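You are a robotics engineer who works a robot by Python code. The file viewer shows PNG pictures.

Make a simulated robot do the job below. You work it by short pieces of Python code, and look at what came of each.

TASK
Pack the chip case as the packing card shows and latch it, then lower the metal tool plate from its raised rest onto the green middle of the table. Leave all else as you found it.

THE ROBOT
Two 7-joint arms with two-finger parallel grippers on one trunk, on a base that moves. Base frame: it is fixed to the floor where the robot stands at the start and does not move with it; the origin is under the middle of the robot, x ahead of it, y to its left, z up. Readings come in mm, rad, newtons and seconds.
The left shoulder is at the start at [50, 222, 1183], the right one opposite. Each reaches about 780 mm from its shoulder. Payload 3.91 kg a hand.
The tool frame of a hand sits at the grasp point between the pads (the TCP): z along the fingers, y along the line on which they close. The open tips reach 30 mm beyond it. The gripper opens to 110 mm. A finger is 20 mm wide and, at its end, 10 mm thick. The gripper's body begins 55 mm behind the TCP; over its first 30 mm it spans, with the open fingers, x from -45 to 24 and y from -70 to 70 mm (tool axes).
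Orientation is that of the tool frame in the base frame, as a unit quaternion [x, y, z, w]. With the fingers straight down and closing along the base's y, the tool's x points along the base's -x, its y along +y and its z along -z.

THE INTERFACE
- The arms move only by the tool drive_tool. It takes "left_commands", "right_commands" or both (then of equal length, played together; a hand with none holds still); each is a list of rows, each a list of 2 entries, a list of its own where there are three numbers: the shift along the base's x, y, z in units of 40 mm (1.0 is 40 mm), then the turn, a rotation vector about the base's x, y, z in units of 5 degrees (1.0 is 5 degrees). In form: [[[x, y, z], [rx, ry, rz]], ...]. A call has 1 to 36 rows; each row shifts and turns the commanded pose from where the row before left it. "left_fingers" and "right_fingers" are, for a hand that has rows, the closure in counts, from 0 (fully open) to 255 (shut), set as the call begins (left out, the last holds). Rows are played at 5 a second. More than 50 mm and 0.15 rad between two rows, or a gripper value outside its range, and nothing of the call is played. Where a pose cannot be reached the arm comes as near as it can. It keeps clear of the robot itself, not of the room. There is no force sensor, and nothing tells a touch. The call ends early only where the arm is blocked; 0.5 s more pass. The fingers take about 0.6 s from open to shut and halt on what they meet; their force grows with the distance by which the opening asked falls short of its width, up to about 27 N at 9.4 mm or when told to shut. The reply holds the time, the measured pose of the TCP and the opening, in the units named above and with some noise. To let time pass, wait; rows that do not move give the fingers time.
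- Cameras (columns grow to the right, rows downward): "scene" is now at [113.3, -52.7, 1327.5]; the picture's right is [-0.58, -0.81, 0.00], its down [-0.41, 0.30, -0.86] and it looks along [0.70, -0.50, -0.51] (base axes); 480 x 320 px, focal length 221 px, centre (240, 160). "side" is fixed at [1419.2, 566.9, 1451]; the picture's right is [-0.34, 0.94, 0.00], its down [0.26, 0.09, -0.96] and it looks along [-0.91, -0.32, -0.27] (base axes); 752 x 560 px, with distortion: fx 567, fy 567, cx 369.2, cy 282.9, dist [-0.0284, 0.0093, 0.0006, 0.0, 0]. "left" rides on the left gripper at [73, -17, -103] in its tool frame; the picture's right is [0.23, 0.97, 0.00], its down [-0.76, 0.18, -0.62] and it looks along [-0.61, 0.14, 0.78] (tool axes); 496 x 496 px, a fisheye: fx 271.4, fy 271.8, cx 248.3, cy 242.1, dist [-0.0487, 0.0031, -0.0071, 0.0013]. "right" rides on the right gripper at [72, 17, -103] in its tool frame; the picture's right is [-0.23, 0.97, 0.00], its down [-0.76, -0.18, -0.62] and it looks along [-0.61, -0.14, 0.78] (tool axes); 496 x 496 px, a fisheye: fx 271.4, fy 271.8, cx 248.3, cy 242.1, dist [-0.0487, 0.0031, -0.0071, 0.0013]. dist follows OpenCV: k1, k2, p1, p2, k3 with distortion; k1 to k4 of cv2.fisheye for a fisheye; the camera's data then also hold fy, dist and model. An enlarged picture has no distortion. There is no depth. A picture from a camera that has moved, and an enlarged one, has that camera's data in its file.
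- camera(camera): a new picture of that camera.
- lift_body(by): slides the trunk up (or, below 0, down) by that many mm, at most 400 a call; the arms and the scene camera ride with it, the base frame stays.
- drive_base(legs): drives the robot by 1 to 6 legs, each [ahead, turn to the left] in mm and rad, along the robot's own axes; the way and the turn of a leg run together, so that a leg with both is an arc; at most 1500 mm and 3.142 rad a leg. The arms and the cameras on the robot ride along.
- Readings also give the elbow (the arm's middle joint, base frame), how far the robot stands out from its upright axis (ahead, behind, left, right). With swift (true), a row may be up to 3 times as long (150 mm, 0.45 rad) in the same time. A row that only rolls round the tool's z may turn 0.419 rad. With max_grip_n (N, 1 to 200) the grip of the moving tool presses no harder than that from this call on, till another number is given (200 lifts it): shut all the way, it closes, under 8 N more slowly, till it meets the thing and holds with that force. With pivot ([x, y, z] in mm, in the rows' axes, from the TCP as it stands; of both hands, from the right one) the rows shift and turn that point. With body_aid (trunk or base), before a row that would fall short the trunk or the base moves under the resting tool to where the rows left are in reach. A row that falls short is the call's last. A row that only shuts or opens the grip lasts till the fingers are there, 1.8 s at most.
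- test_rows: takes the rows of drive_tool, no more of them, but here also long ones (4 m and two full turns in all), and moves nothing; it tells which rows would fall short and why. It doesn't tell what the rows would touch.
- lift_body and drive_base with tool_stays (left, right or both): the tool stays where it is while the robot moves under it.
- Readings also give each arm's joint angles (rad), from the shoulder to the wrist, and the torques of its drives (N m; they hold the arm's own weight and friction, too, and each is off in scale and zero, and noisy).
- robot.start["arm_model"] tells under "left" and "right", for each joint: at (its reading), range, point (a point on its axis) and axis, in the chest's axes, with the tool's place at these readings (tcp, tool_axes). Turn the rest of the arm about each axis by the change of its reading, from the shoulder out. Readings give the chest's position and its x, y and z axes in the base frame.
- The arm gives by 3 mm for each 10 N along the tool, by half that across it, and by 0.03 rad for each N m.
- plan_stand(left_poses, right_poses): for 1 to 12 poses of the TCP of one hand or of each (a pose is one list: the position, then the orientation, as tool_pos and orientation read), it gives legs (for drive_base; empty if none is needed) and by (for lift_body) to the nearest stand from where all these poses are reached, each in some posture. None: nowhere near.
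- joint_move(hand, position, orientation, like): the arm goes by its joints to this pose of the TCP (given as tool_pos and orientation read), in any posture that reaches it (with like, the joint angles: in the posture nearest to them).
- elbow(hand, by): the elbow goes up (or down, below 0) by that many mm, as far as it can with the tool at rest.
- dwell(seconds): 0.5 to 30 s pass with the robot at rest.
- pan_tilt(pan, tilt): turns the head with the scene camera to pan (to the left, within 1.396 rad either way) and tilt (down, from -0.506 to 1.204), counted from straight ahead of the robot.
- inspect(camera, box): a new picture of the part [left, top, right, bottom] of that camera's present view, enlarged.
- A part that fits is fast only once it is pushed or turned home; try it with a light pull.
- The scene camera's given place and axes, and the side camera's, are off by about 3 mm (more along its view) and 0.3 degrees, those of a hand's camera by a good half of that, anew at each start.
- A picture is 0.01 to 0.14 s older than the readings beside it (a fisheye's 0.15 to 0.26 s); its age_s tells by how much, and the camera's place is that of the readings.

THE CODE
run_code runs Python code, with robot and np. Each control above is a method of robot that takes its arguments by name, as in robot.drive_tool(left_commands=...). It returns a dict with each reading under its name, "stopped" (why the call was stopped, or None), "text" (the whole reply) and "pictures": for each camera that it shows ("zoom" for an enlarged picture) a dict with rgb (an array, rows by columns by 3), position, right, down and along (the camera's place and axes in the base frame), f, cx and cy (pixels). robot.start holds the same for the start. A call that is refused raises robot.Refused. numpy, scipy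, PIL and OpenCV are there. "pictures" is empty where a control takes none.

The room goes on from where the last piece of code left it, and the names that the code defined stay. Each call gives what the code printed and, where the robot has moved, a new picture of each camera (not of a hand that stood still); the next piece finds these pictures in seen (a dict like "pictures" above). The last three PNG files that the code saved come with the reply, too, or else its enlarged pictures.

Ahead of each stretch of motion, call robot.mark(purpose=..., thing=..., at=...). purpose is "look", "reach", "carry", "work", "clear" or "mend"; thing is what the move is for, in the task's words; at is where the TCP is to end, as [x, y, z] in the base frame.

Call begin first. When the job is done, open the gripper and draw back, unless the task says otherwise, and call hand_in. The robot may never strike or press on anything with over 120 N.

Request:
begin()

```text
The code runs in /workdir/runs/start0.
t: 0.0
left_tool_pos: [340.0, -37.7, 1312.5]
left_orientation: [0.0, 1.0, -0.001, -0.001]
left_gripper_width: 109.9
left_joint angles: [2.292, 0.047, -1.396, 1.218, 2.225, -1.958, 1.372]
left_joint torques: [8.41, 4.82, 3.84, -1.3, -0.09, -0.04, 0.13]
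left_elbow: [272.9, 216.1, 1384.3]
right_tool_pos: [306.8, -332.4, 1346.1]
right_orientation: [0.001, 1.0, 0.001, 0.001]
right_gripper_width: 109.9
right_joint angles: [0.024, 2.398, 0.527, 1.529, 2.47, -1.97, 0.382]
right_joint torques: [4.65, 7.16, 2.5, -2.9, -0.02, -0.05, -0.06]
right_elbow: [60.7, -417.0, 1407.1]
trunk travel left (down, up): [-425.0, 57.0]
robot x, y, heading: [0.5, 2.5, -0.001]
stands out: [385.0, 293.0, 293.0, 488.0]
chest position: [-0.5, -0.5, 1183.2]
chest axes: [[1.0, 0.0, 0.0], [0.0, 1.0, 0.0], [0.0, 0.0, 1.0]]
head pan, tilt: [-0.623, 0.531]
at 0 s; pictures: scene, right, left, side
```

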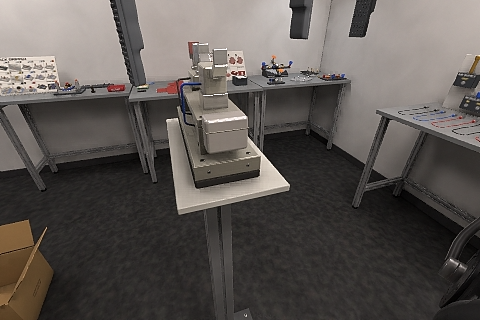

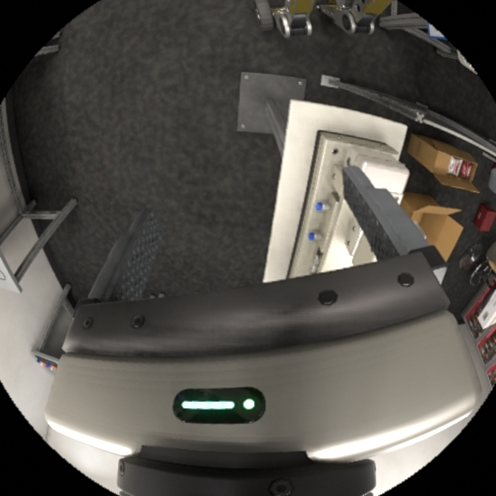

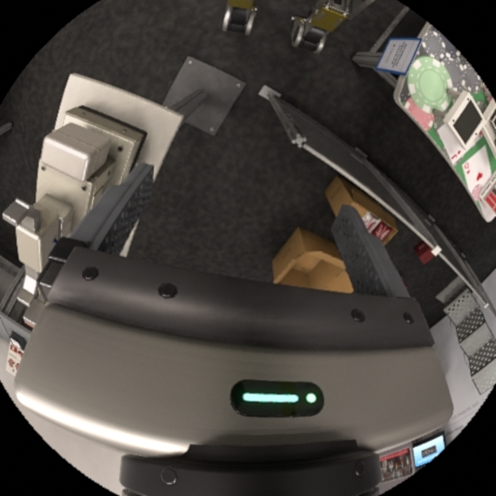

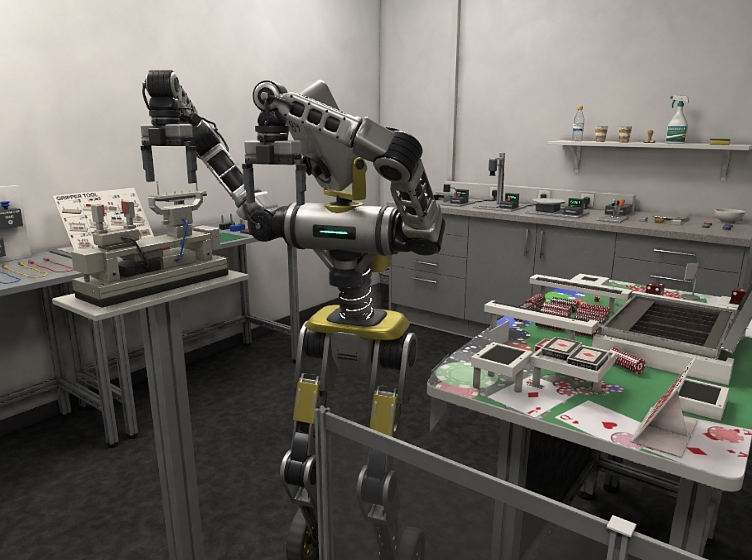

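```python
print(robot.start.keys())
print(robot.start['text'])
import json
print(robot.start['arm_model'])
r=robot.inspect(camera='side', box=[420,240,752,490])
print(r['text'])
r=robot.inspect(camera='side', box=[460,270,620,400])
r=robot.inspect(camera='side', box=[590,250,752,380])
```

```text
dict_keys(['stopped', 'text', 't', 'left_tool_pos', 'left_orientation', 'left_gripper_width', 'left_joint angles', 'left_joint torques', 'left_elbow', 'right_tool_pos', 'right_orientation', 'right_gripper_width', 'right_joint angles', 'right_joint torques', 'right_elbow', 'trunk travel left (down, up)', 'robot x, y, heading', 'stands out', 'chest position', 'chest axes', 'head pan, tilt', 'pictures', 'arm_model'])
t: 0.0
left_tool_pos: [340.0, -37.7, 1312.5]
left_orientation: [0.0, 1.0, -0.001, -0.001]
left_gripper_width: 109.9
left_joint angles: [2.292, 0.047, -1.396, 1.218, 2.225, -1.958, 1.372]
left_joint torques: [8.41, 4.82, 3.84, -1.3, -0.09, -0.04, 0.13]
left_elbow: [272.9, 216.1, 1384.3]
right_tool_pos: [306.8, -332.4, 1346.1]
right_orientation: [0.001, 1.0, 0.001, 0.001]
right_gripper_width: 109.9
right_joint angles: [0.024, 2.398, 0.527, 1.529, 2.47, -1.97, 0.382]
right_joint torques: [4.65, 7.16, 2.5, -2.9, -0.02, -0.05, -0.06]
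right_elbow: [60.7, -417.0, 1407.1]
trunk travel left (down, up): [-425.0, 57.0]
robot x, y, heading: [0.5, 2.5, -0.001]
stands out: [385.0, 293.0, 293.0, 488.0]
chest position: [-0.5, -0.5, 1183.2]
chest axes: [[1.0, 0.0, 0.0], [0.0, 1.0, 0.0], [0.0, 0.0, 1.0]]
head pan, tilt: [-0.623, 0.531]
{'left': {'at': [2.29144, 0.04765, -1.39626, 1.21789, 2.22442, -1.95826, 1.37148], 'range': [[-1.15192, 2.96706], [-0.40143, 2.56563], [-2.56563, 2.56563], [0.03491, 2.51327], [-2.86234, 2.86234], [-2.00713, 2.00713], [-3.00197, 3.00197]], 'point': [[50.0, 157.8, 0.0], [50.0, 222.2, 0.0], [117.0, 226.5, 58.8], [271.8, 216.7, 199.4], [303.5, 140.9, 245.6], [339.7, -36.7, 319.8], [339.7, -36.8, 264.8]], 'axis': [[0.0, -1.0, 0.0], [-0.6598, 0.0, 0.7514], [-0.7506, -0.0476, -0.6591], [0.656, -0.1735, -0.7346], [-0.1848, 0.9067, -0.3792], [-0.9798, -0.1998, 0.0], [-0.0003, 0.0015, 1.0]], 'slides': [False, False, False, False, False, False, False], 'tcp': [339.7, -37.0, 129.8], 'tool_axes': [[-1.0, -0.0017, -0.0003], [-0.0017, 1.0, -0.0015], [0.0003, -0.0015, -1.0]]}, 'right': {'at': [0.02426, 2.39808, 0.52674, 1.52838, 2.46982, -1.97065, 0.38188], 'range': [[-1.15192, 2.96706], [-0.40143, 2.56563], [-2.56563, 2.56563], [0.03491, 2.51327], [-2.86234, 2.86234], [-2.00713, 2.00713], [-3.00197, 3.00197]], 'point': [[50.0, -157.8, 0.0], [50.0, -222.2, 0.0], [48.4, -282.7, 65.7], [61.8, -416.3, 226.2], [139.5, -398.7, 276.7], [306.8, -331.9, 353.5], [306.9, -331.9, 298.5]], 'axis': [[0.0, -1.0, 0.0], [-0.9997, 0.0, -0.0243], [-0.0179, -0.6769, 0.7358], [-0.5167, 0.6363, 0.5728], [0.8544, 0.341, 0.392], [0.3708, -0.9287, -0.0002], [0.0027, 0.0013, -1.0]], 'slides': [False, False, False, False, False, False, False], 'tcp': [307.3, -331.7, 163.5], 'tool_axes': [[-1.0, 0.0021, -0.0027], [0.0021,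 1.0, 0.0013], [0.0027, 0.0013, -1.0]]}}
2.21 times; it has an f, cx and cy of its own
at 0 s; pictures: 002_zoom.png, 003_zoom.png, 004_zoom.png
```

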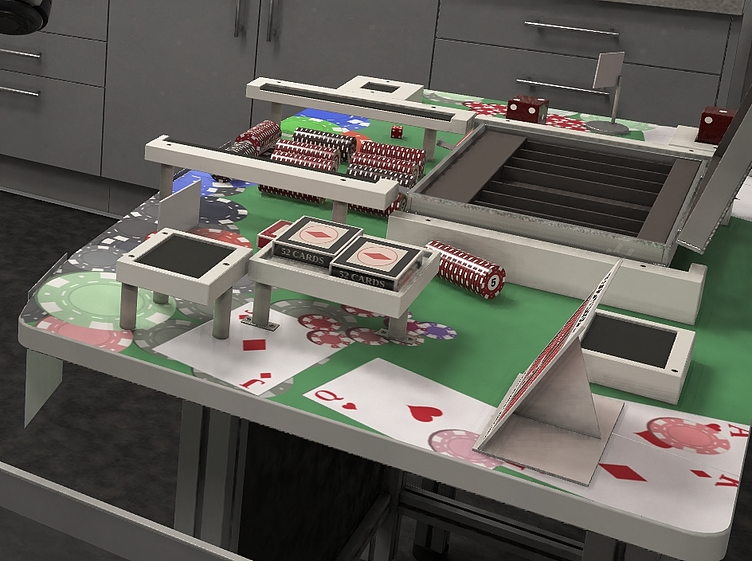

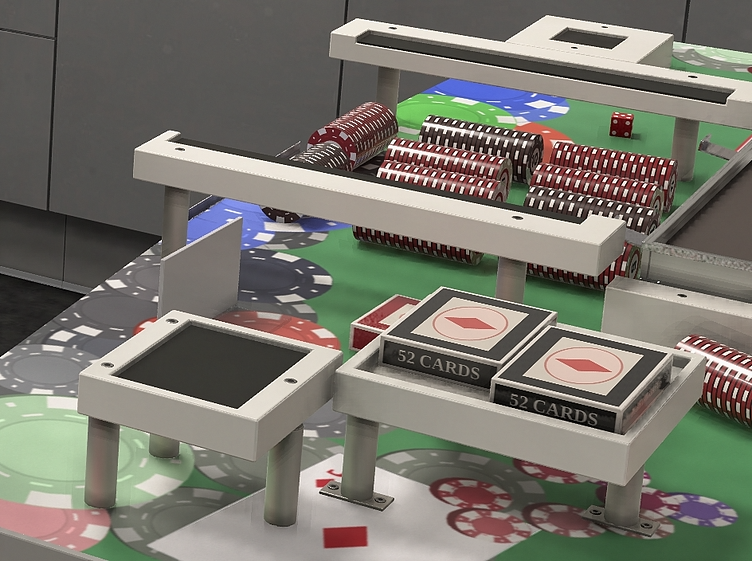

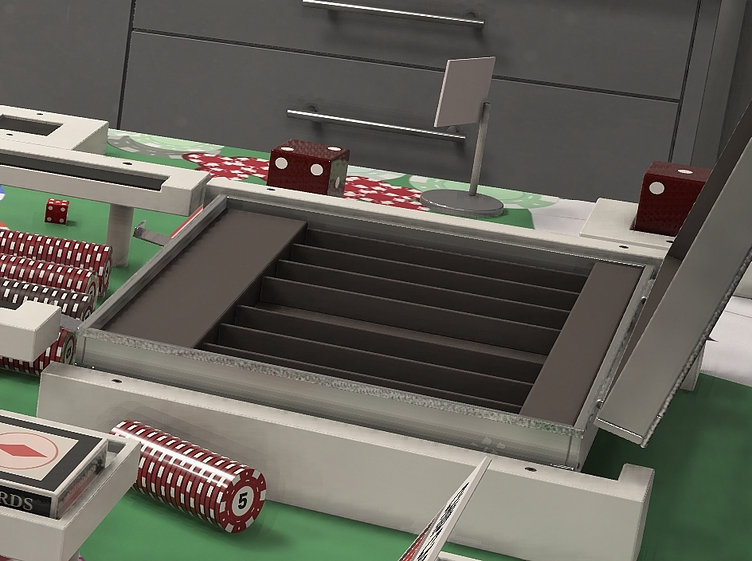

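```python
robot.mark(purpose="look", thing="chip case and packing card", at=[340,-38,1312])
r=robot.pan_tilt(pan=1.39, tilt=0.55)
print(r['text'])
```

```text
t: 2.3
left_tool_pos: [340.0, -37.7, 1312.5]
left_orientation: [0.0, 1.0, -0.001, -0.001]
left_gripper_width: 109.9
left_joint angles: [2.292, 0.047, -1.396, 1.218, 2.225, -1.958, 1.372]
left_joint torques: [8.42, 4.65, 3.88, -1.34, -0.11, -0.01, 0.12]
left_elbow: [272.9, 216.1, 1384.3]
right_tool_pos: [306.8, -332.4, 1346.1]
right_orientation: [0.001, 1.0, 0.001, 0.001]
right_gripper_width: 109.9
right_joint angles: [0.024, 2.398, 0.527, 1.529, 2.47, -1.97, 0.382]
right_joint torques: [4.66, 7.07, 2.42, -2.96, -0.02, -0.07, -0.06]
right_elbow: [60.7, -417.0, 1407.1]
trunk travel left (down, up): [-425.0, 57.0]
robot x, y, heading: [0.5, 2.5, -0.001]
stands out: [385.0, 293.0, 293.0, 488.0]
chest position: [-0.5, -0.5, 1183.2]
chest axes: [[1.0, 0.0, 0.0], [0.0, 1.0, 0.0], [0.0, 0.0, 1.0]]
head pan, tilt: [1.388, 0.552]
at 2 s; pictures: scene, side
```

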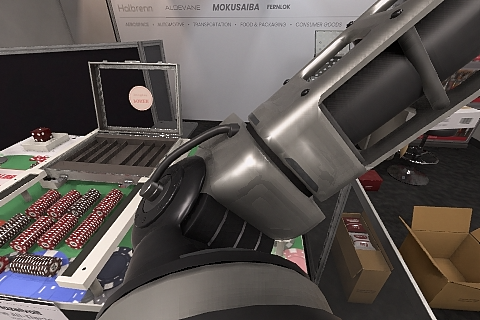

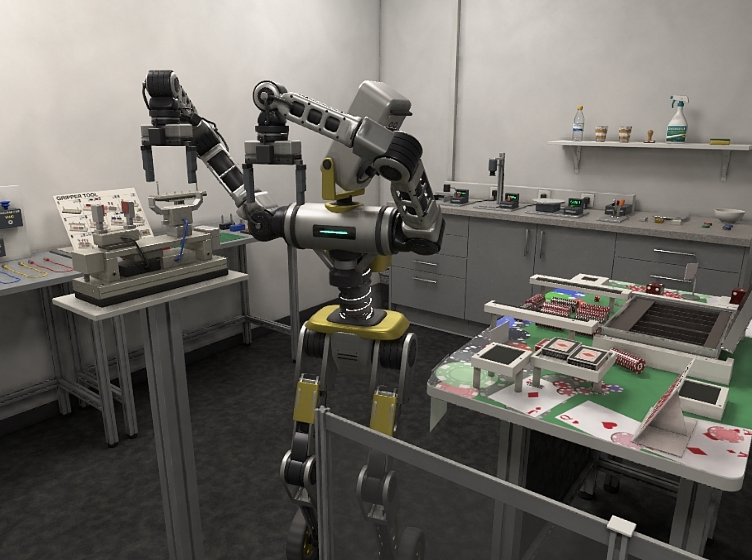

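```python
import cv2, numpy as np
from PIL import Image
from scipy.spatial.transform import Rotation as Rot
np.set_printoptions(precision=3, suppress=True, linewidth=160)
for k,p in seen.items():
    print(k,{a:(b if a!='rgb' else b.shape) for a,b in p.items()})
def ray(p,u,v):
    f=p['f']; fy=p.get('fy',f)
    K=np.array([[f,0,p['cx']],[0,fy,p['cy']],[0,0,1.]])
    d=p.get('dist'); m=p.get('model')
    pt=np.array([[[u,v]]],float)
    if d is not None and len(d)==4:
        x,y=cv2.fisheye.undistortPoints(pt,K,np.array(d,float))[0,0]
    elif d is not None:
        x,y=cv2.undistortPoints(pt,K,np.array(d,float))[0,0]
    else:
        x,y=(u-p['cx'])/f,(v-p['cy'])/fy
    r=x*np.array(p['right'])+y*np.array(p['down'])+np.array(p['along'])
    return np.array(p['position'],float), r/np.linalg.norm(r)
def onz(p,u,v,z):
    o,d=ray(p,u,v); return o+d*(z-o[2])/d[2]
def proj(p,P):
    P=np.atleast_2d(np.array(P,float))-np.array(p['position'])
    R=np.array([p['right'],p['down'],p['along']]); c=P@R.T
    f=p['f']; fy=p.get('fy',f); d=p.get('dist')
    K=np.array([[f,0,p['cx']],[0,fy,p['cy']],[0,0,1.]])
    if d is not None and len(d)==4:
        return cv2.fisheye.projectPoints(c[None],np.zeros(3),np.zeros(3),K,np.array(d,float))[0][0]
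    dd=np.array(d,float) if d is not None else np.zeros(5)
    return cv2.projectPoints(c,np.zeros(3),np.zeros(3),K,dd)[0][:,0]
def tri(*obs):
    A=np.zeros((3,3));b=np.zeros(3);rs=[]
    for p,u,v in obs:
        o,d=ray(p,u,v);M=np.eye(3)-np.outer(d,d);A+=M;b+=M@o;rs.append((o,M))
    X=np.linalg.solve(A,b)
    return X,[round(float(np.linalg.norm(M@(X-o))),1) for o,M in rs]
S0=seen['scene']; D0=seen['side']
z1=robot.inspect(camera='scene', box=[0,40,200,200])['pictures']['zoom']
z2=robot.inspect(camera='scene', box=[0,160,210,320])['pictures']['zoom']
print({a:(b if a!='rgb' else b.shape) for a,b in z1.items()})
```

```text
scene {'position': array([  56.3,   88.2, 1325.7]), 'right': array([ 0.983, -0.182,  0.   ]), 'down': array([-0.095, -0.515, -0.852]), 'along': array([ 0.155,  0.838, -0.523]), 'f': 221.4, 'cx': 240.0, 'cy': 160.0, 'age_s': 0.05, 'rgb': (320, 480, 3)}
right {'position': array([ 233.3, -314.4, 1449.5]), 'right': array([0.227, 0.974, 0.001]), 'down': array([ 0.76 , -0.178,  0.625]), 'along': array([ 0.609, -0.141, -0.78 ]), 'f': 271.4, 'cx': 248.3, 'cy': 242.1, 'fy': 271.8, 'dist': array([-0.049,  0.003, -0.007,  0.001]), 'model': 'fisheye', 'age_s': 0.216, 'rgb': (496, 496, 3)}
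left {'position': array([ 267. ,  -54.3, 1416.8]), 'right': array([-0.229,  0.974, -0.003]), 'down': array([0.762, 0.181, 0.622]), 'along': array([ 0.606,  0.14 , -0.783]), 'f': 271.4, 'cx': 248.3, 'cy': 242.1, 'fy': 271.8, 'dist': array([-0.049,  0.003, -0.007,  0.001]), 'model': 'fisheye', 'age_s': 0.2, 'rgb': (496, 496, 3)}
side {'position': array([1419.2,  566.9, 1451. ]), 'right': array([-0.337,  0.941,  0.   ]), 'down': array([ 0.258,  0.092, -0.962]), 'along': array([-0.905, -0.324, -0.274]), 'f': 567.0, 'cx': 369.2, 'cy': 282.9, 'fy': 567.0, 'dist': array([-0.028,  0.009,  0.001,  0.   ,  0.   ]), 'model': 'radial', 'age_s': 0.06, 'rgb': (560, 752, 3)}
{'position': array([  56.3,   88.2, 1325.7]), 'right': array([ 0.983, -0.182,  0.   ]), 'down': array([-0.095, -0.515, -0.852]), 'along': array([ 0.155,  0.838, -0.523]), 'f': 442.7, 'cx': 480.0, 'cy': 240.0, 'age_s': 0.05, 'rgb': (320, 480, 3)}
at 2 s; pictures: 007_zoom.png, 008_zoom.png
```

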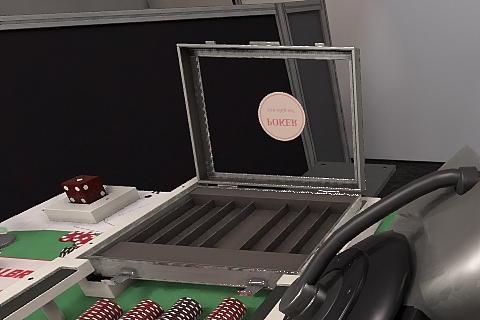

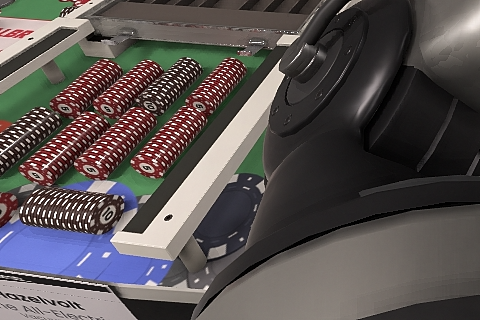

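```python
z3=robot.inspect(camera='side', box=[590,250,752,380])['pictures']['zoom']
z4=robot.inspect(camera='side', box=[460,270,620,400])['pictures']['zoom']
z5=robot.inspect(camera='side', box=[420,240,752,490])['pictures']['zoom']
# case front-left top corner
print(tri((z1,92,258),(z3,222,196)))
print('back-left',tri((z1,196,186),(z3,652,264)))
print('back-right',tri((z1,360,198),(z3,585,432)))
print('rail near end', tri((z2,113,238),(z4,178,133)))
print('rail near end', tri((z2,179,250),(z4,135,150)))
for z in (800,850,880):
    print(z,[onz(z5,*uv,z) for uv in [(20,325),(730,540),(190,178),(300,100),(750,130)]])
```

```text
(array([-449.006,  781.984,  929.587]), [0.4, 0.4])
back-left (array([-378.024, 1039.45 ,  931.614]), [1.8, 1.8])
back-right (array([-36.59 , 932.234, 927.654]), [0.8, 0.8])
rail near end (array([-229.034,  374.067,  933.435]), [1.2, 1.2])
rail near end (array([-165.804,  351.906,  936.592]), [3.4, 3.4])
800 [array([124.696, 262.247, 800.   ]), array([316.559, 925.354, 800.   ]), array([-455.167,  385.956,  800.   ]), array([-966.924,  527.374,  800.   ]), array([-1033.162,  1267.903,   800.   ])]
850 [array([224.12 , 285.646, 850.   ]), array([401.247, 897.823, 850.   ]), array([-311.207,  399.853,  850.   ]), array([-783.658,  530.41 ,  850.   ]), array([-844.809, 1214.062,  850.   ])]
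880 [array([283.775, 299.685, 880.   ]), array([452.06 , 881.305, 880.   ]), array([-224.83 ,  408.191,  880.   ]), array([-673.699,  532.232,  880.   ]), array([-731.796, 1181.758,  880.   ])]
at 2 s; pictures: 009_zoom.png, 010_zoom.png, 011_zoom.png
```

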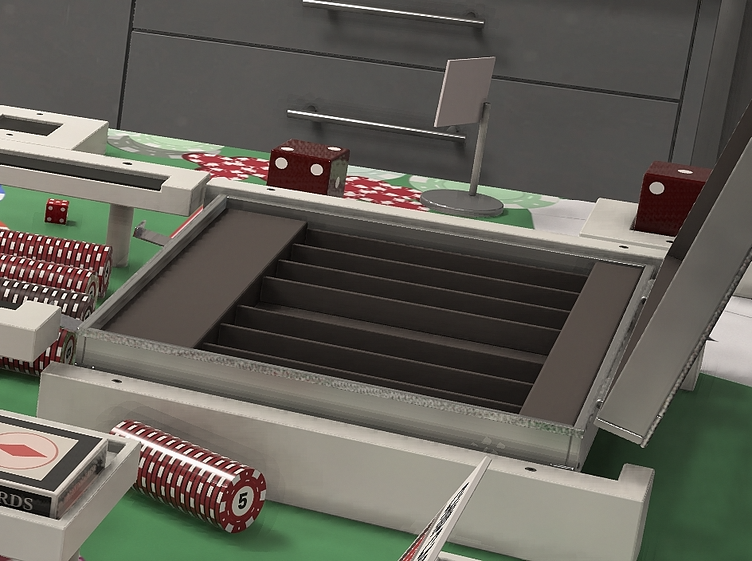

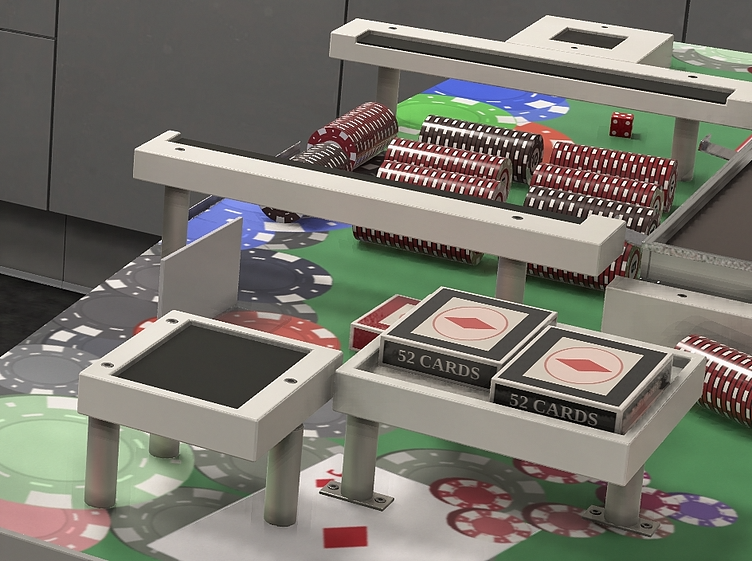

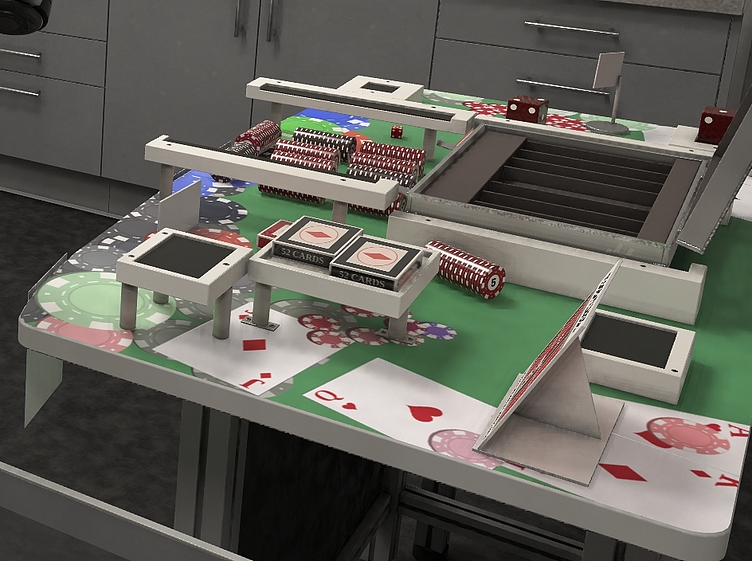

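```python
z6=robot.inspect(camera='left', box=[370,10,496,220])['pictures']['zoom']
z7=robot.inspect(camera='side', box=[40,140,280,330])['pictures']['zoom']
z8=robot.inspect(camera='side', box=[240,300,600,560])['pictures']['zoom']
```

```text
at 2 s; pictures: 012_zoom.png, 013_zoom.png, 014_zoom.png
```

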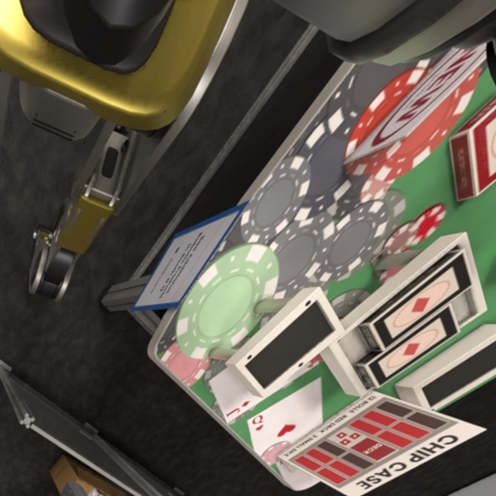

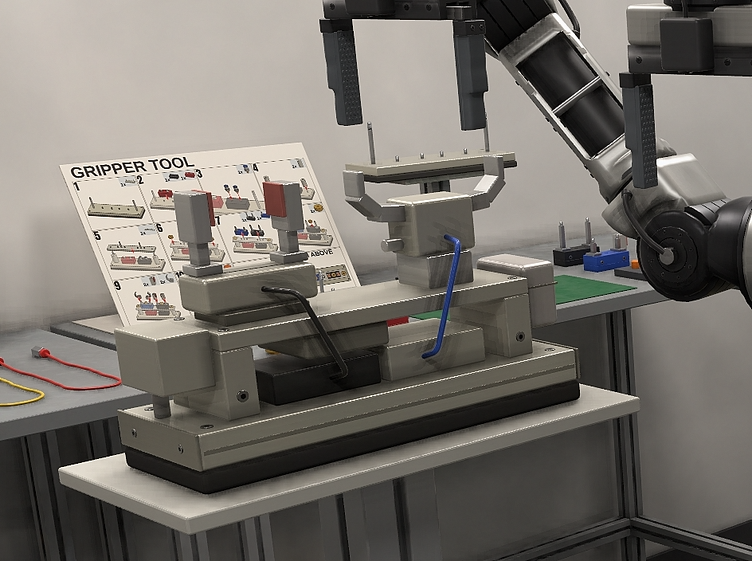

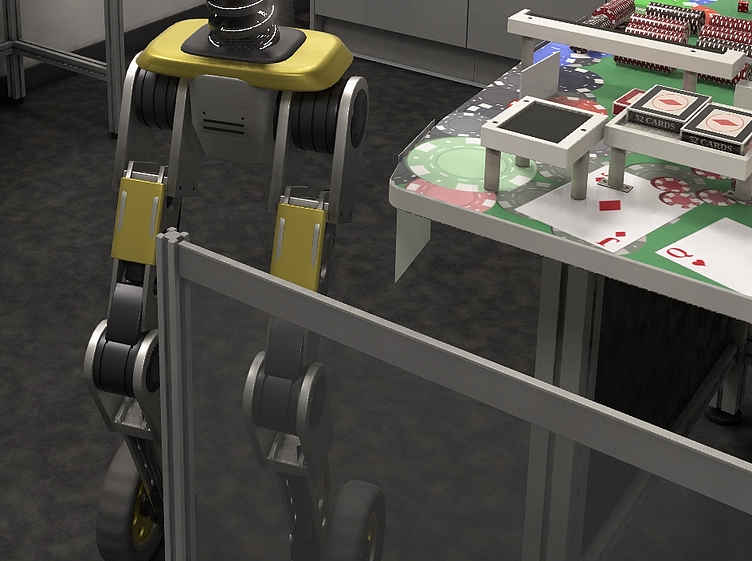

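```python
z9=robot.inspect(camera='left', box=[446,150,496,230])['pictures']['zoom']
im=Image.fromarray(z9['rgb']).rotate(150,resample=Image.BICUBIC,expand=True).resize((1000,1000),Image.LANCZOS); im.save('card.png')
```

```text
at 2 s; pictures: card.png
```

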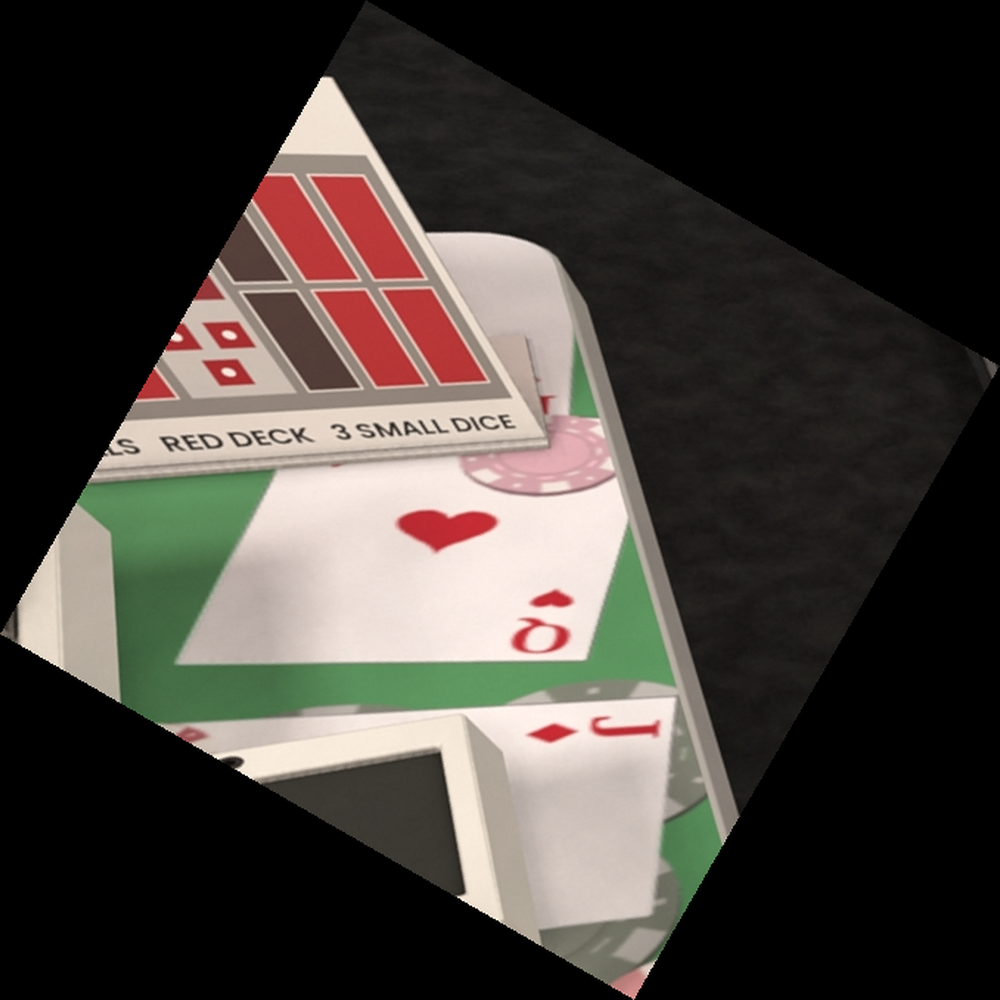

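```python
z9=robot.inspect(camera='left', box=[460,165,496,225])['pictures']['zoom']
print({a:(b if a!='rgb' else b.shape) for a,b in z9.items()})
z10=robot.inspect(camera='left', box=[456,150,496,240])['pictures']['zoom']
im=Image.fromarray(z10['rgb']).rotate(150,resample=Image.BICUBIC,expand=True).resize((1000,1000),Image.LANCZOS); im.save('card.png')
im=Image.fromarray(z6['rgb'][370:496,260:496]).rotate(150,resample=Image.BICUBIC,expand=True); im=im.resize((im.width*4,im.height*4),Image.LANCZOS); im.save('card2.png')
```

```text
{'position': array([ 267. ,  -54.3, 1416.8]), 'right': array([-0.229,  0.974, -0.003]), 'down': array([0.762, 0.181, 0.622]), 'along': array([ 0.606,  0.14 , -0.783]), 'f': 1052.0, 'cx': -1098.7, 'cy': 539.8, 'age_s': 0.2, 'rgb': (496, 496, 3)}
at 2 s; pictures: card.png, card2.png
```

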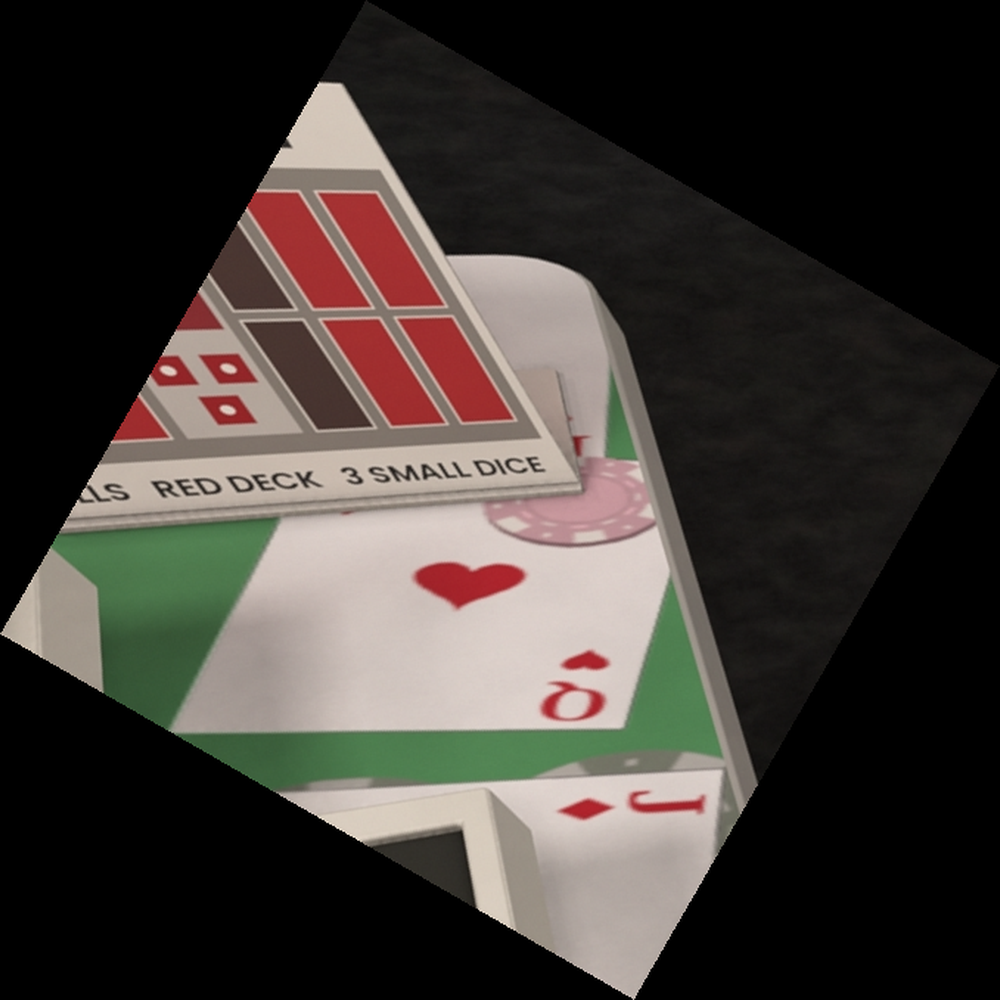

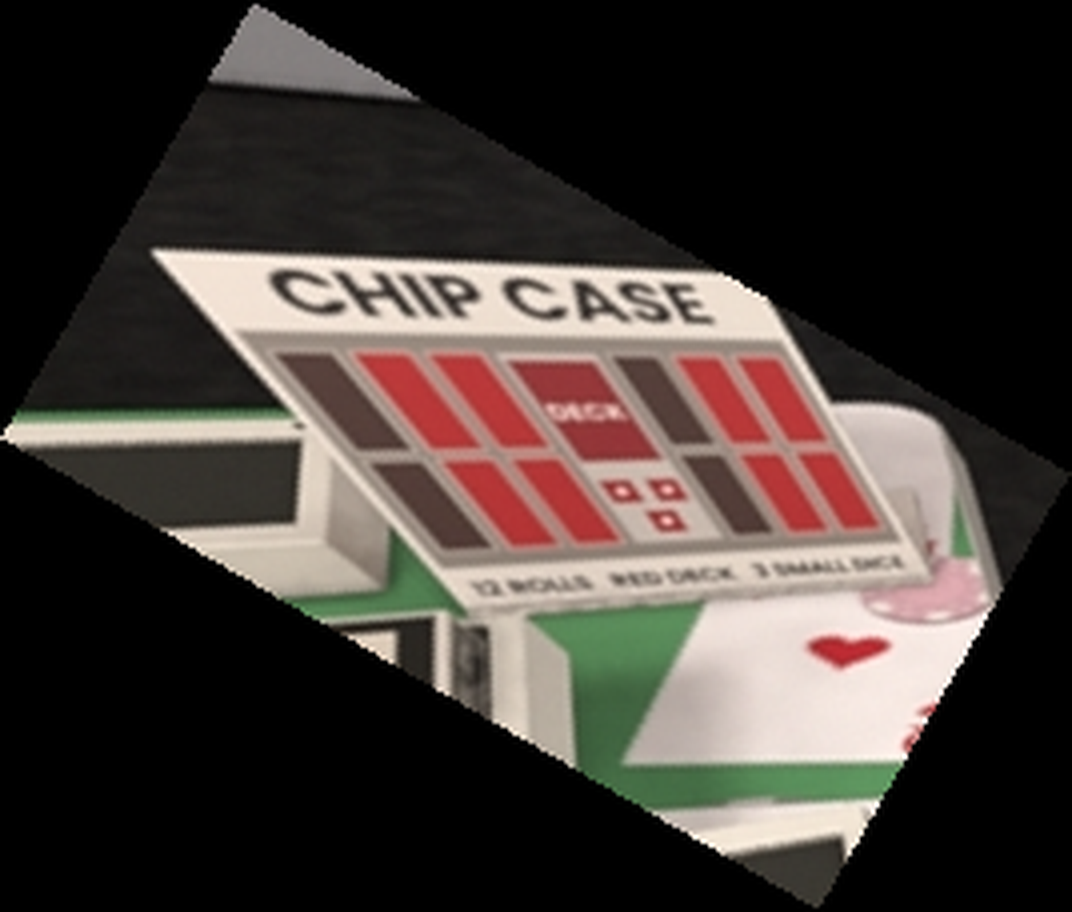

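```python
z11=robot.inspect(camera='side', box=[130,165,230,245])['pictures']['zoom']
z12=robot.inspect(camera='side', box=[50,180,160,260])['pictures']['zoom']
z13=robot.inspect(camera='right', box=[260,90,430,290])['pictures']['zoom']
```

```text
at 2 s; pictures: 018_zoom.png, 019_zoom.png, 020_zoom.png
```

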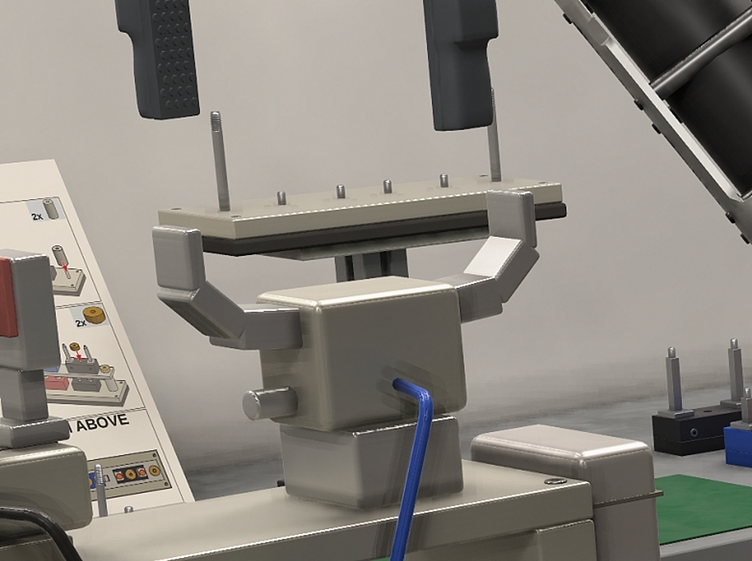

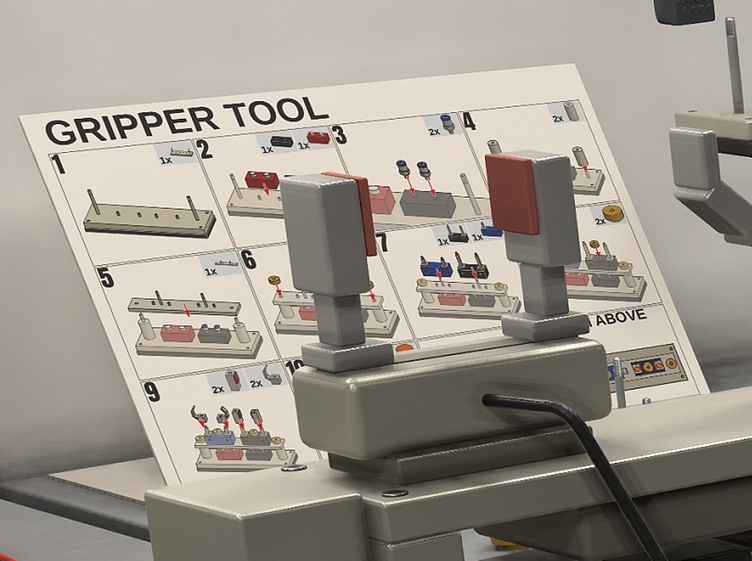

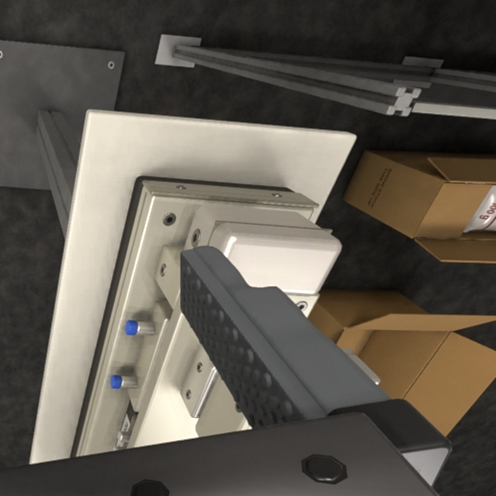

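```python
z14=robot.inspect(camera='left', box=[0,100,150,340])['pictures']['zoom']
z15=robot.inspect(camera='side', box=[520,250,640,330])['pictures']['zoom']
z16=robot.inspect(camera='side', box=[640,240,752,320])['pictures']['zoom']
```

```text
at 2 s; pictures: 021_zoom.png, 022_zoom.png, 023_zoom.png
```

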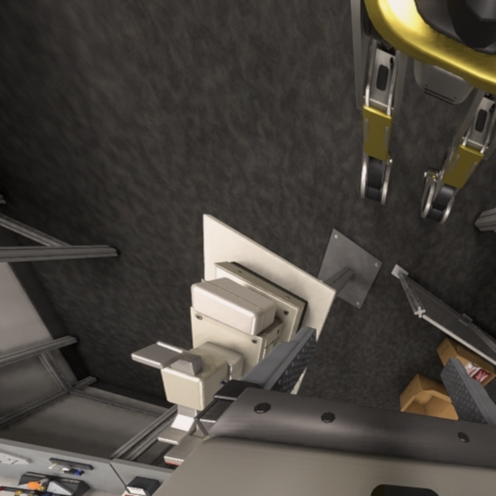

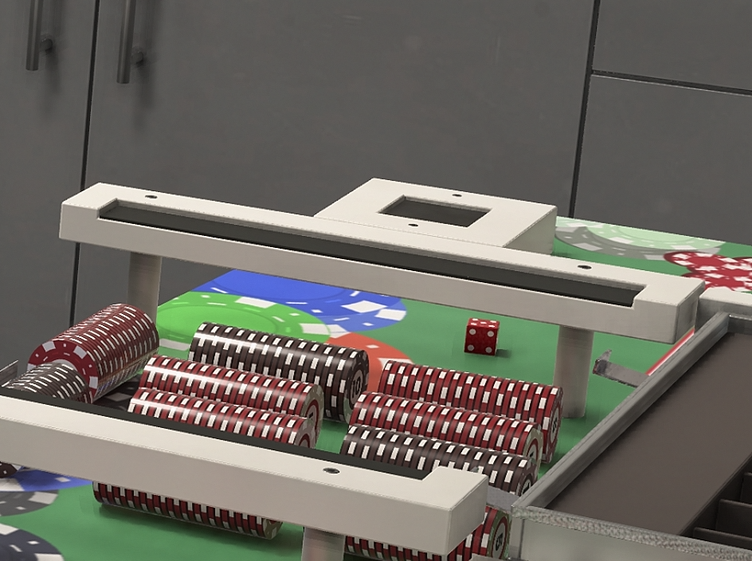

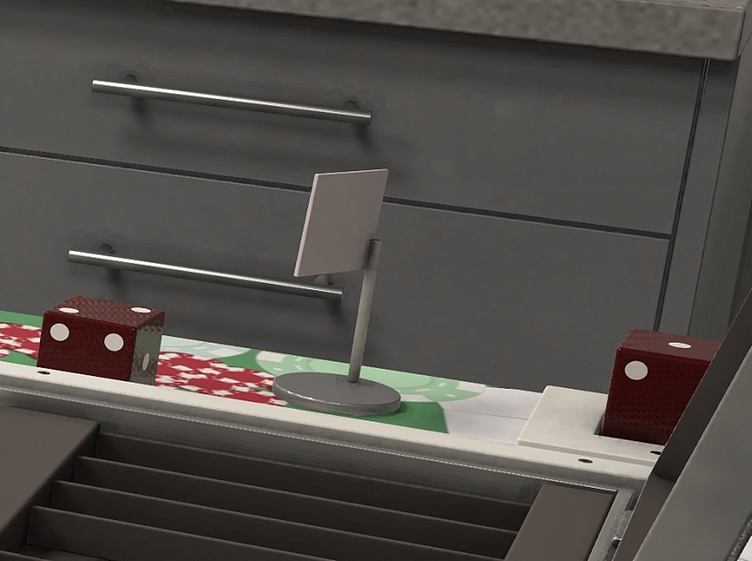

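```python
for z in (750,800,850,900):
    print(z, onz(z7,570,290,z), onz(z7,660,290,z), onz(z7,150,350,z))
o,d=ray(z11,360,205)
for s in (1200,1500,2000,2500,3000): print(s,o+d*s)
S00=robot.start['pictures']['scene']
Image.fromarray(S00['rgb']).resize((1440,960),Image.LANCZOS).save('s00.png')
print(proj(S00,[o+d*s for s in (1200,1500,2000,2500,3000)])*3)
z17=robot.inspect(camera='side', box=[170,170,280,270])['pictures']['zoom']
Image.fromarray(z17['rgb']).save('z17.png')
```

```text
750 [-1564.612 -1463.865   750.   ] [-1629.707 -1282.185   750.   ] [ -830.544 -1869.732   750.   ]
800 [-1351.787 -1319.017   800.   ] [-1412.239 -1150.296   800.   ] [ -670.077 -1695.935   800.   ]
850 [-1138.961 -1174.169   850.   ] [-1194.77  -1018.407   850.   ] [ -509.611 -1522.138   850.   ]
900 [ -926.136 -1029.322   900.   ] [-977.302 -886.518  900.   ] [ -349.144 -1348.342   900.   ]
1200 [ 484.596 -173.011 1312.984]
1500 [ 250.946 -357.988 1278.48 ]
2000 [-138.473 -666.284 1220.973]
2500 [-527.891 -974.58  1163.466]
3000 [ -917.309 -1282.876  1105.959]
[[   479.459    124.014]
 [  1125.552    227.347]
 [  3023.19     530.848]
 [  8374.128   1386.657]
 [121793.275  19526.492]]
at 2 s; pictures: s00.png, z17.png
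```

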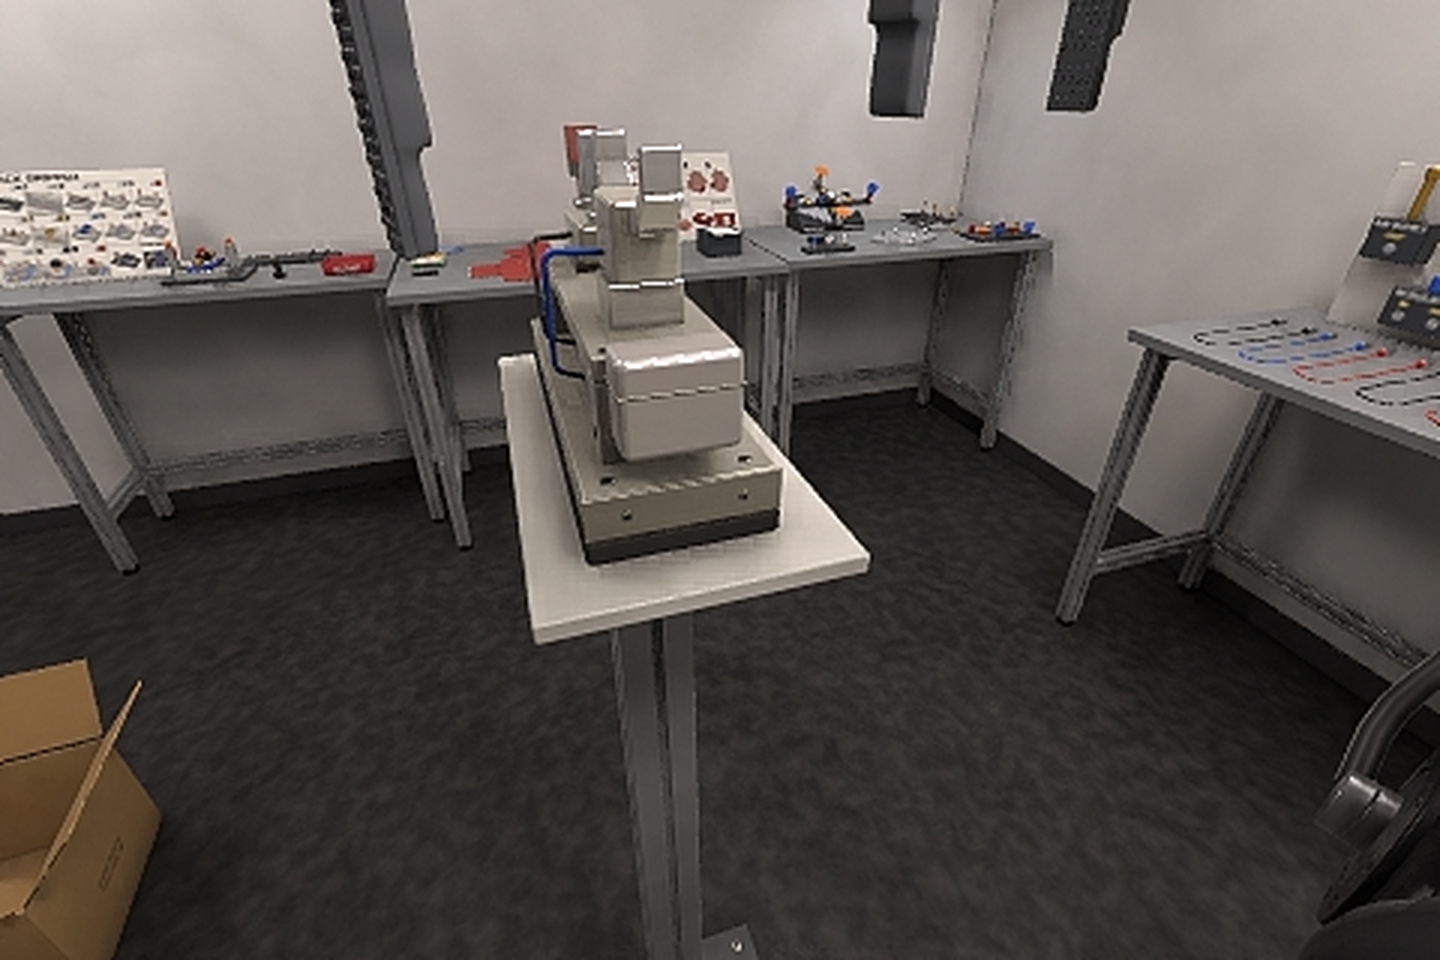

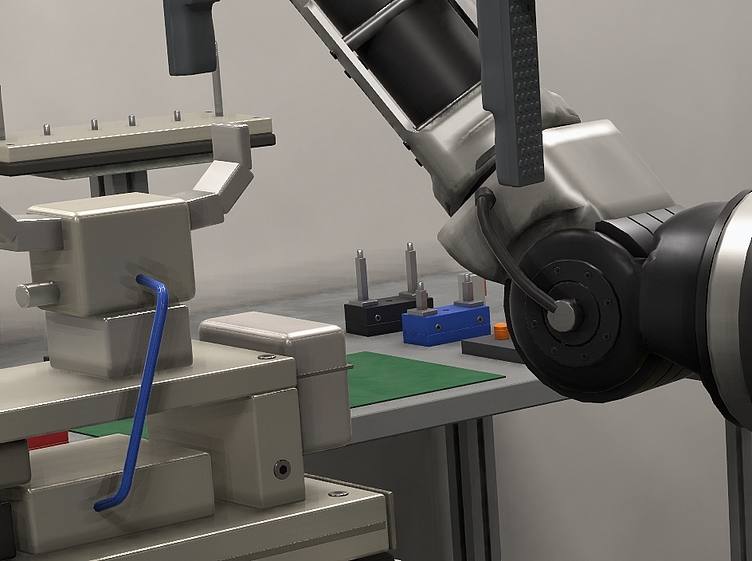

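```python
def s3(u,v): return (S00,(u+.5)/3-.5,(v+.5)/3-.5)
A=tri(s3(535,630),(z7,640,398),(z13,356,135)); print('ped near-left',A)
B=tri(s3(500,357),(z7,188,520)); print('ped far-left',B)
C=tri(s3(868,558),(z13,88,110),(z14,204,214)); print('ped near-right',C)
print(onz(z7,60,470,A[0][2]))
print('base top near-left',tri(s3(582,503),(z7,578,349)))
print('base top near-right',tri(s3(781,467),(z13,143,181)))
print('base bottom near-left',tri(s3(590,565),(z7,579,397)))
zb=tri(s3(582,503),(z7,578,349))[0][2]
print('base top far', onz(z7,200,433,zb), onz(z7,119,410,zb))
print('end box near', tri(s3(612,365),(z7,553,264)), tri(s3(742,350),(z13,222,235)))
print('jaw top', tri(s3(640,150),(z11,532,193)))
```

```text
ped near-left (array([ 342.037, -112.588, 1117.76 ]), [2.9, 3.0, 0.3])
ped far-left (array([ 685.268, -220.044, 1120.126]), [4.4, 4.4])
ped near-right (array([ 291.368, -273.883, 1119.879]), [1.0, 1.2, 0.8])
[ 637.424 -373.155 1117.76 ]
base top near-left (array([ 363.331, -150.812, 1159.353]), [3.2, 3.2])
base top near-right (array([ 329.415, -250.187, 1162.431]), [4.7, 4.7])
base bottom near-left (array([ 365.482, -151.692, 1121.488]), [3.1, 3.1])
base top far [ 646.93  -238.243 1159.353] [ 622.412 -330.187 1159.353]
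end box near (array([ 358.57 , -170.333, 1223.865]), [3.3, 3.3]) (array([ 340.266, -229.452, 1225.762]), [2.1, 2.1])
jaw top (array([ 370.969, -197.629, 1304.971]), [2.3, 2.3])
at 2 s; pictures: none, as the robot has not moved
```

```python
robot.mark(purpose="reach", thing="chip case", at=[-350,315,1312])
r=robot.drive_base(legs=[[-490,0],[0,1.275]])
print(r['text'])
r=robot.pan_tilt(pan=0.0, tilt=0.72)
print(r['text'])
```

```text
t: 8.4
left_tool_pos: [-361.3, 311.3, 1312.8]
left_orientation: [-0.593, 0.805, -0.001, 0.0]
left_gripper_width: 109.9
left_joint angles: [2.29, 0.049, -1.396, 1.218, 2.224, -1.958, 1.372]
left_joint torques: [8.75, 3.97, 3.72, -1.4, -0.1, -0.07, 0.12]
left_elbow: [-622.2, 321.5, 1380.9]
right_tool_pos: [-88.6, 193.0, 1346.4]
right_orientation: [-0.591, 0.806, 0.001, 0.0]
right_gripper_width: 109.9
right_joint angles: [0.024, 2.398, 0.527, 1.529, 2.47, -1.97, 0.382]
right_joint torques: [5.08, 6.52, 2.51, -2.88, -0.01, -0.04, -0.06]
right_elbow: [-82.2, -66.2, 1409.1]
trunk travel left (down, up): [-425.0, 57.0]
robot x, y, heading: [-496.7, -2.4, 1.266]
stands out: [385.0, 293.0, 293.0, 488.0]
chest position: [-496.7, -1.6, 1183.2]
chest axes: [[0.299, 0.9543, 0.0001], [-0.9543, 0.299, 0.0001], [0.0001, -0.0001, 1.0]]
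head pan, tilt: [1.388, 0.552]
t: 10.4
left_tool_pos: [-361.5, 311.5, 1312.8]
left_orientation: [-0.593, 0.805, -0.001, 0.0]
left_gripper_width: 109.9
left_joint angles: [2.29, 0.049, -1.396, 1.218, 2.224, -1.958, 1.372]
left_joint torques: [8.4, 4.73, 3.75, -1.27, -0.1, -0.02, 0.11]
left_elbow: [-622.2, 321.5, 1380.9]
right_tool_pos: [-88.8, 193.3, 1346.4]
right_orientation: [-0.591, 0.806, 0.001, 0.001]
right_gripper_width: 109.9
right_joint angles: [0.024, 2.398, 0.527, 1.529, 2.47, -1.97, 0.382]
right_joint torques: [4.64, 7.19, 2.48, -2.97, 0.0, -0.06, -0.05]
right_elbow: [-82.2, -66.2, 1409.1]
trunk travel left (down, up): [-425.0, 57.0]
robot x, y, heading: [-496.8, -2.4, 1.266]
stands out: [385.0, 293.0, 293.0, 488.0]
chest position: [-496.8, -1.5, 1183.2]
chest axes: [[0.2987, 0.9543, 0.0], [-0.9543, 0.2987, 0.0], [0.0, 0.0, 1.0]]
head pan, tilt: [0.002, 0.723]
at 10 s; pictures: scene, right, left, side
```

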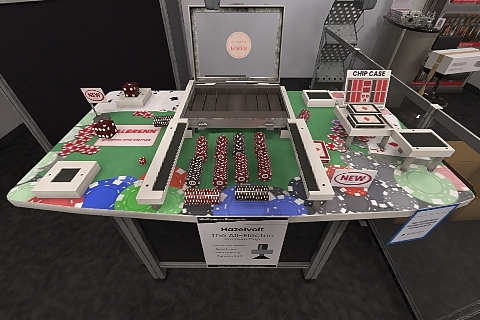

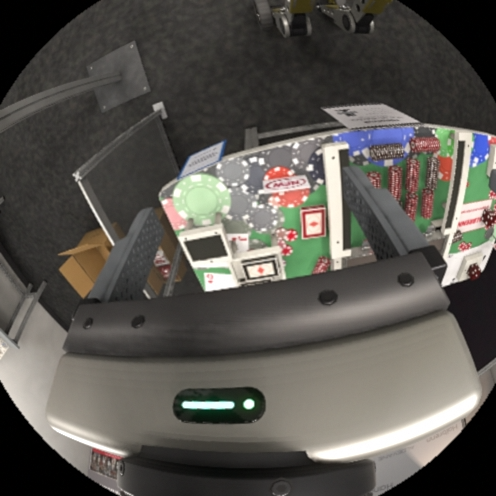

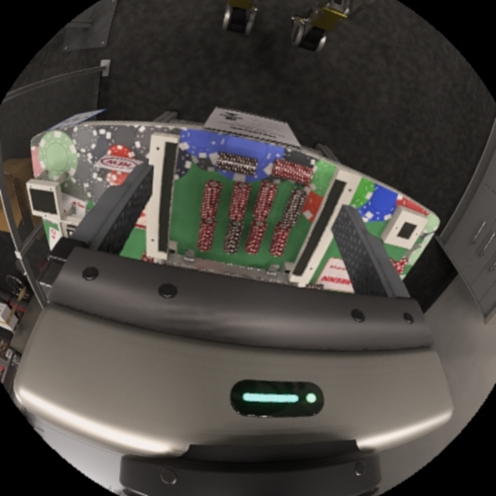

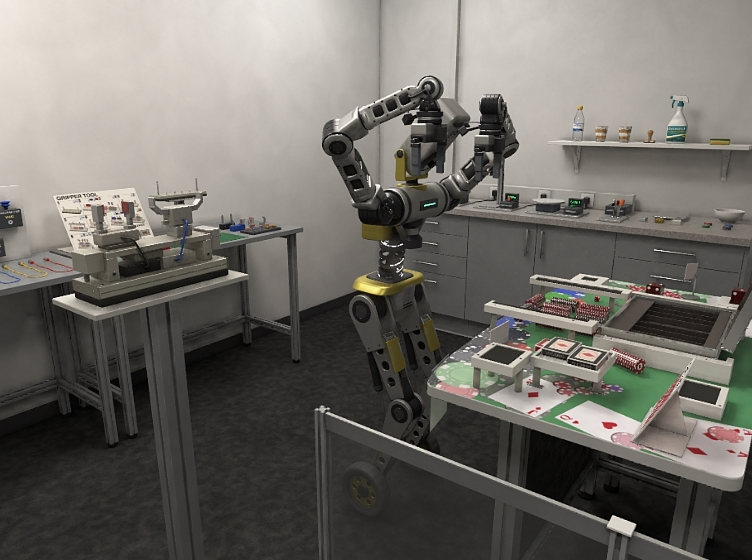

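```python
S1=seen['scene'];L1=seen['left'];R1=seen['right'];D1=seen['side']
def Z(cam,box,save=None,scale=2):
    z=robot.inspect(camera=cam,box=list(box))['pictures']['zoom']
    if save:
        im=Image.fromarray(z['rgb']); im.resize((im.width*scale,im.height*scale),Image.LANCZOS).save(save)
    z['scale']=scale if save else 1
    return z
def U(z,u,v):
    s=z.get('scale',1); return (z,(u+.5)/s-.5,(v+.5)/s-.5)
a1=Z('scene',[160,110,320,215],'a1.png')
a2=Z('scene',[20,70,200,200],'a2.png')
a3=Z('scene',[285,65,465,200],'a3.png')
```

```text
at 10 s; pictures: a1.png, a2.png, a3.png
```

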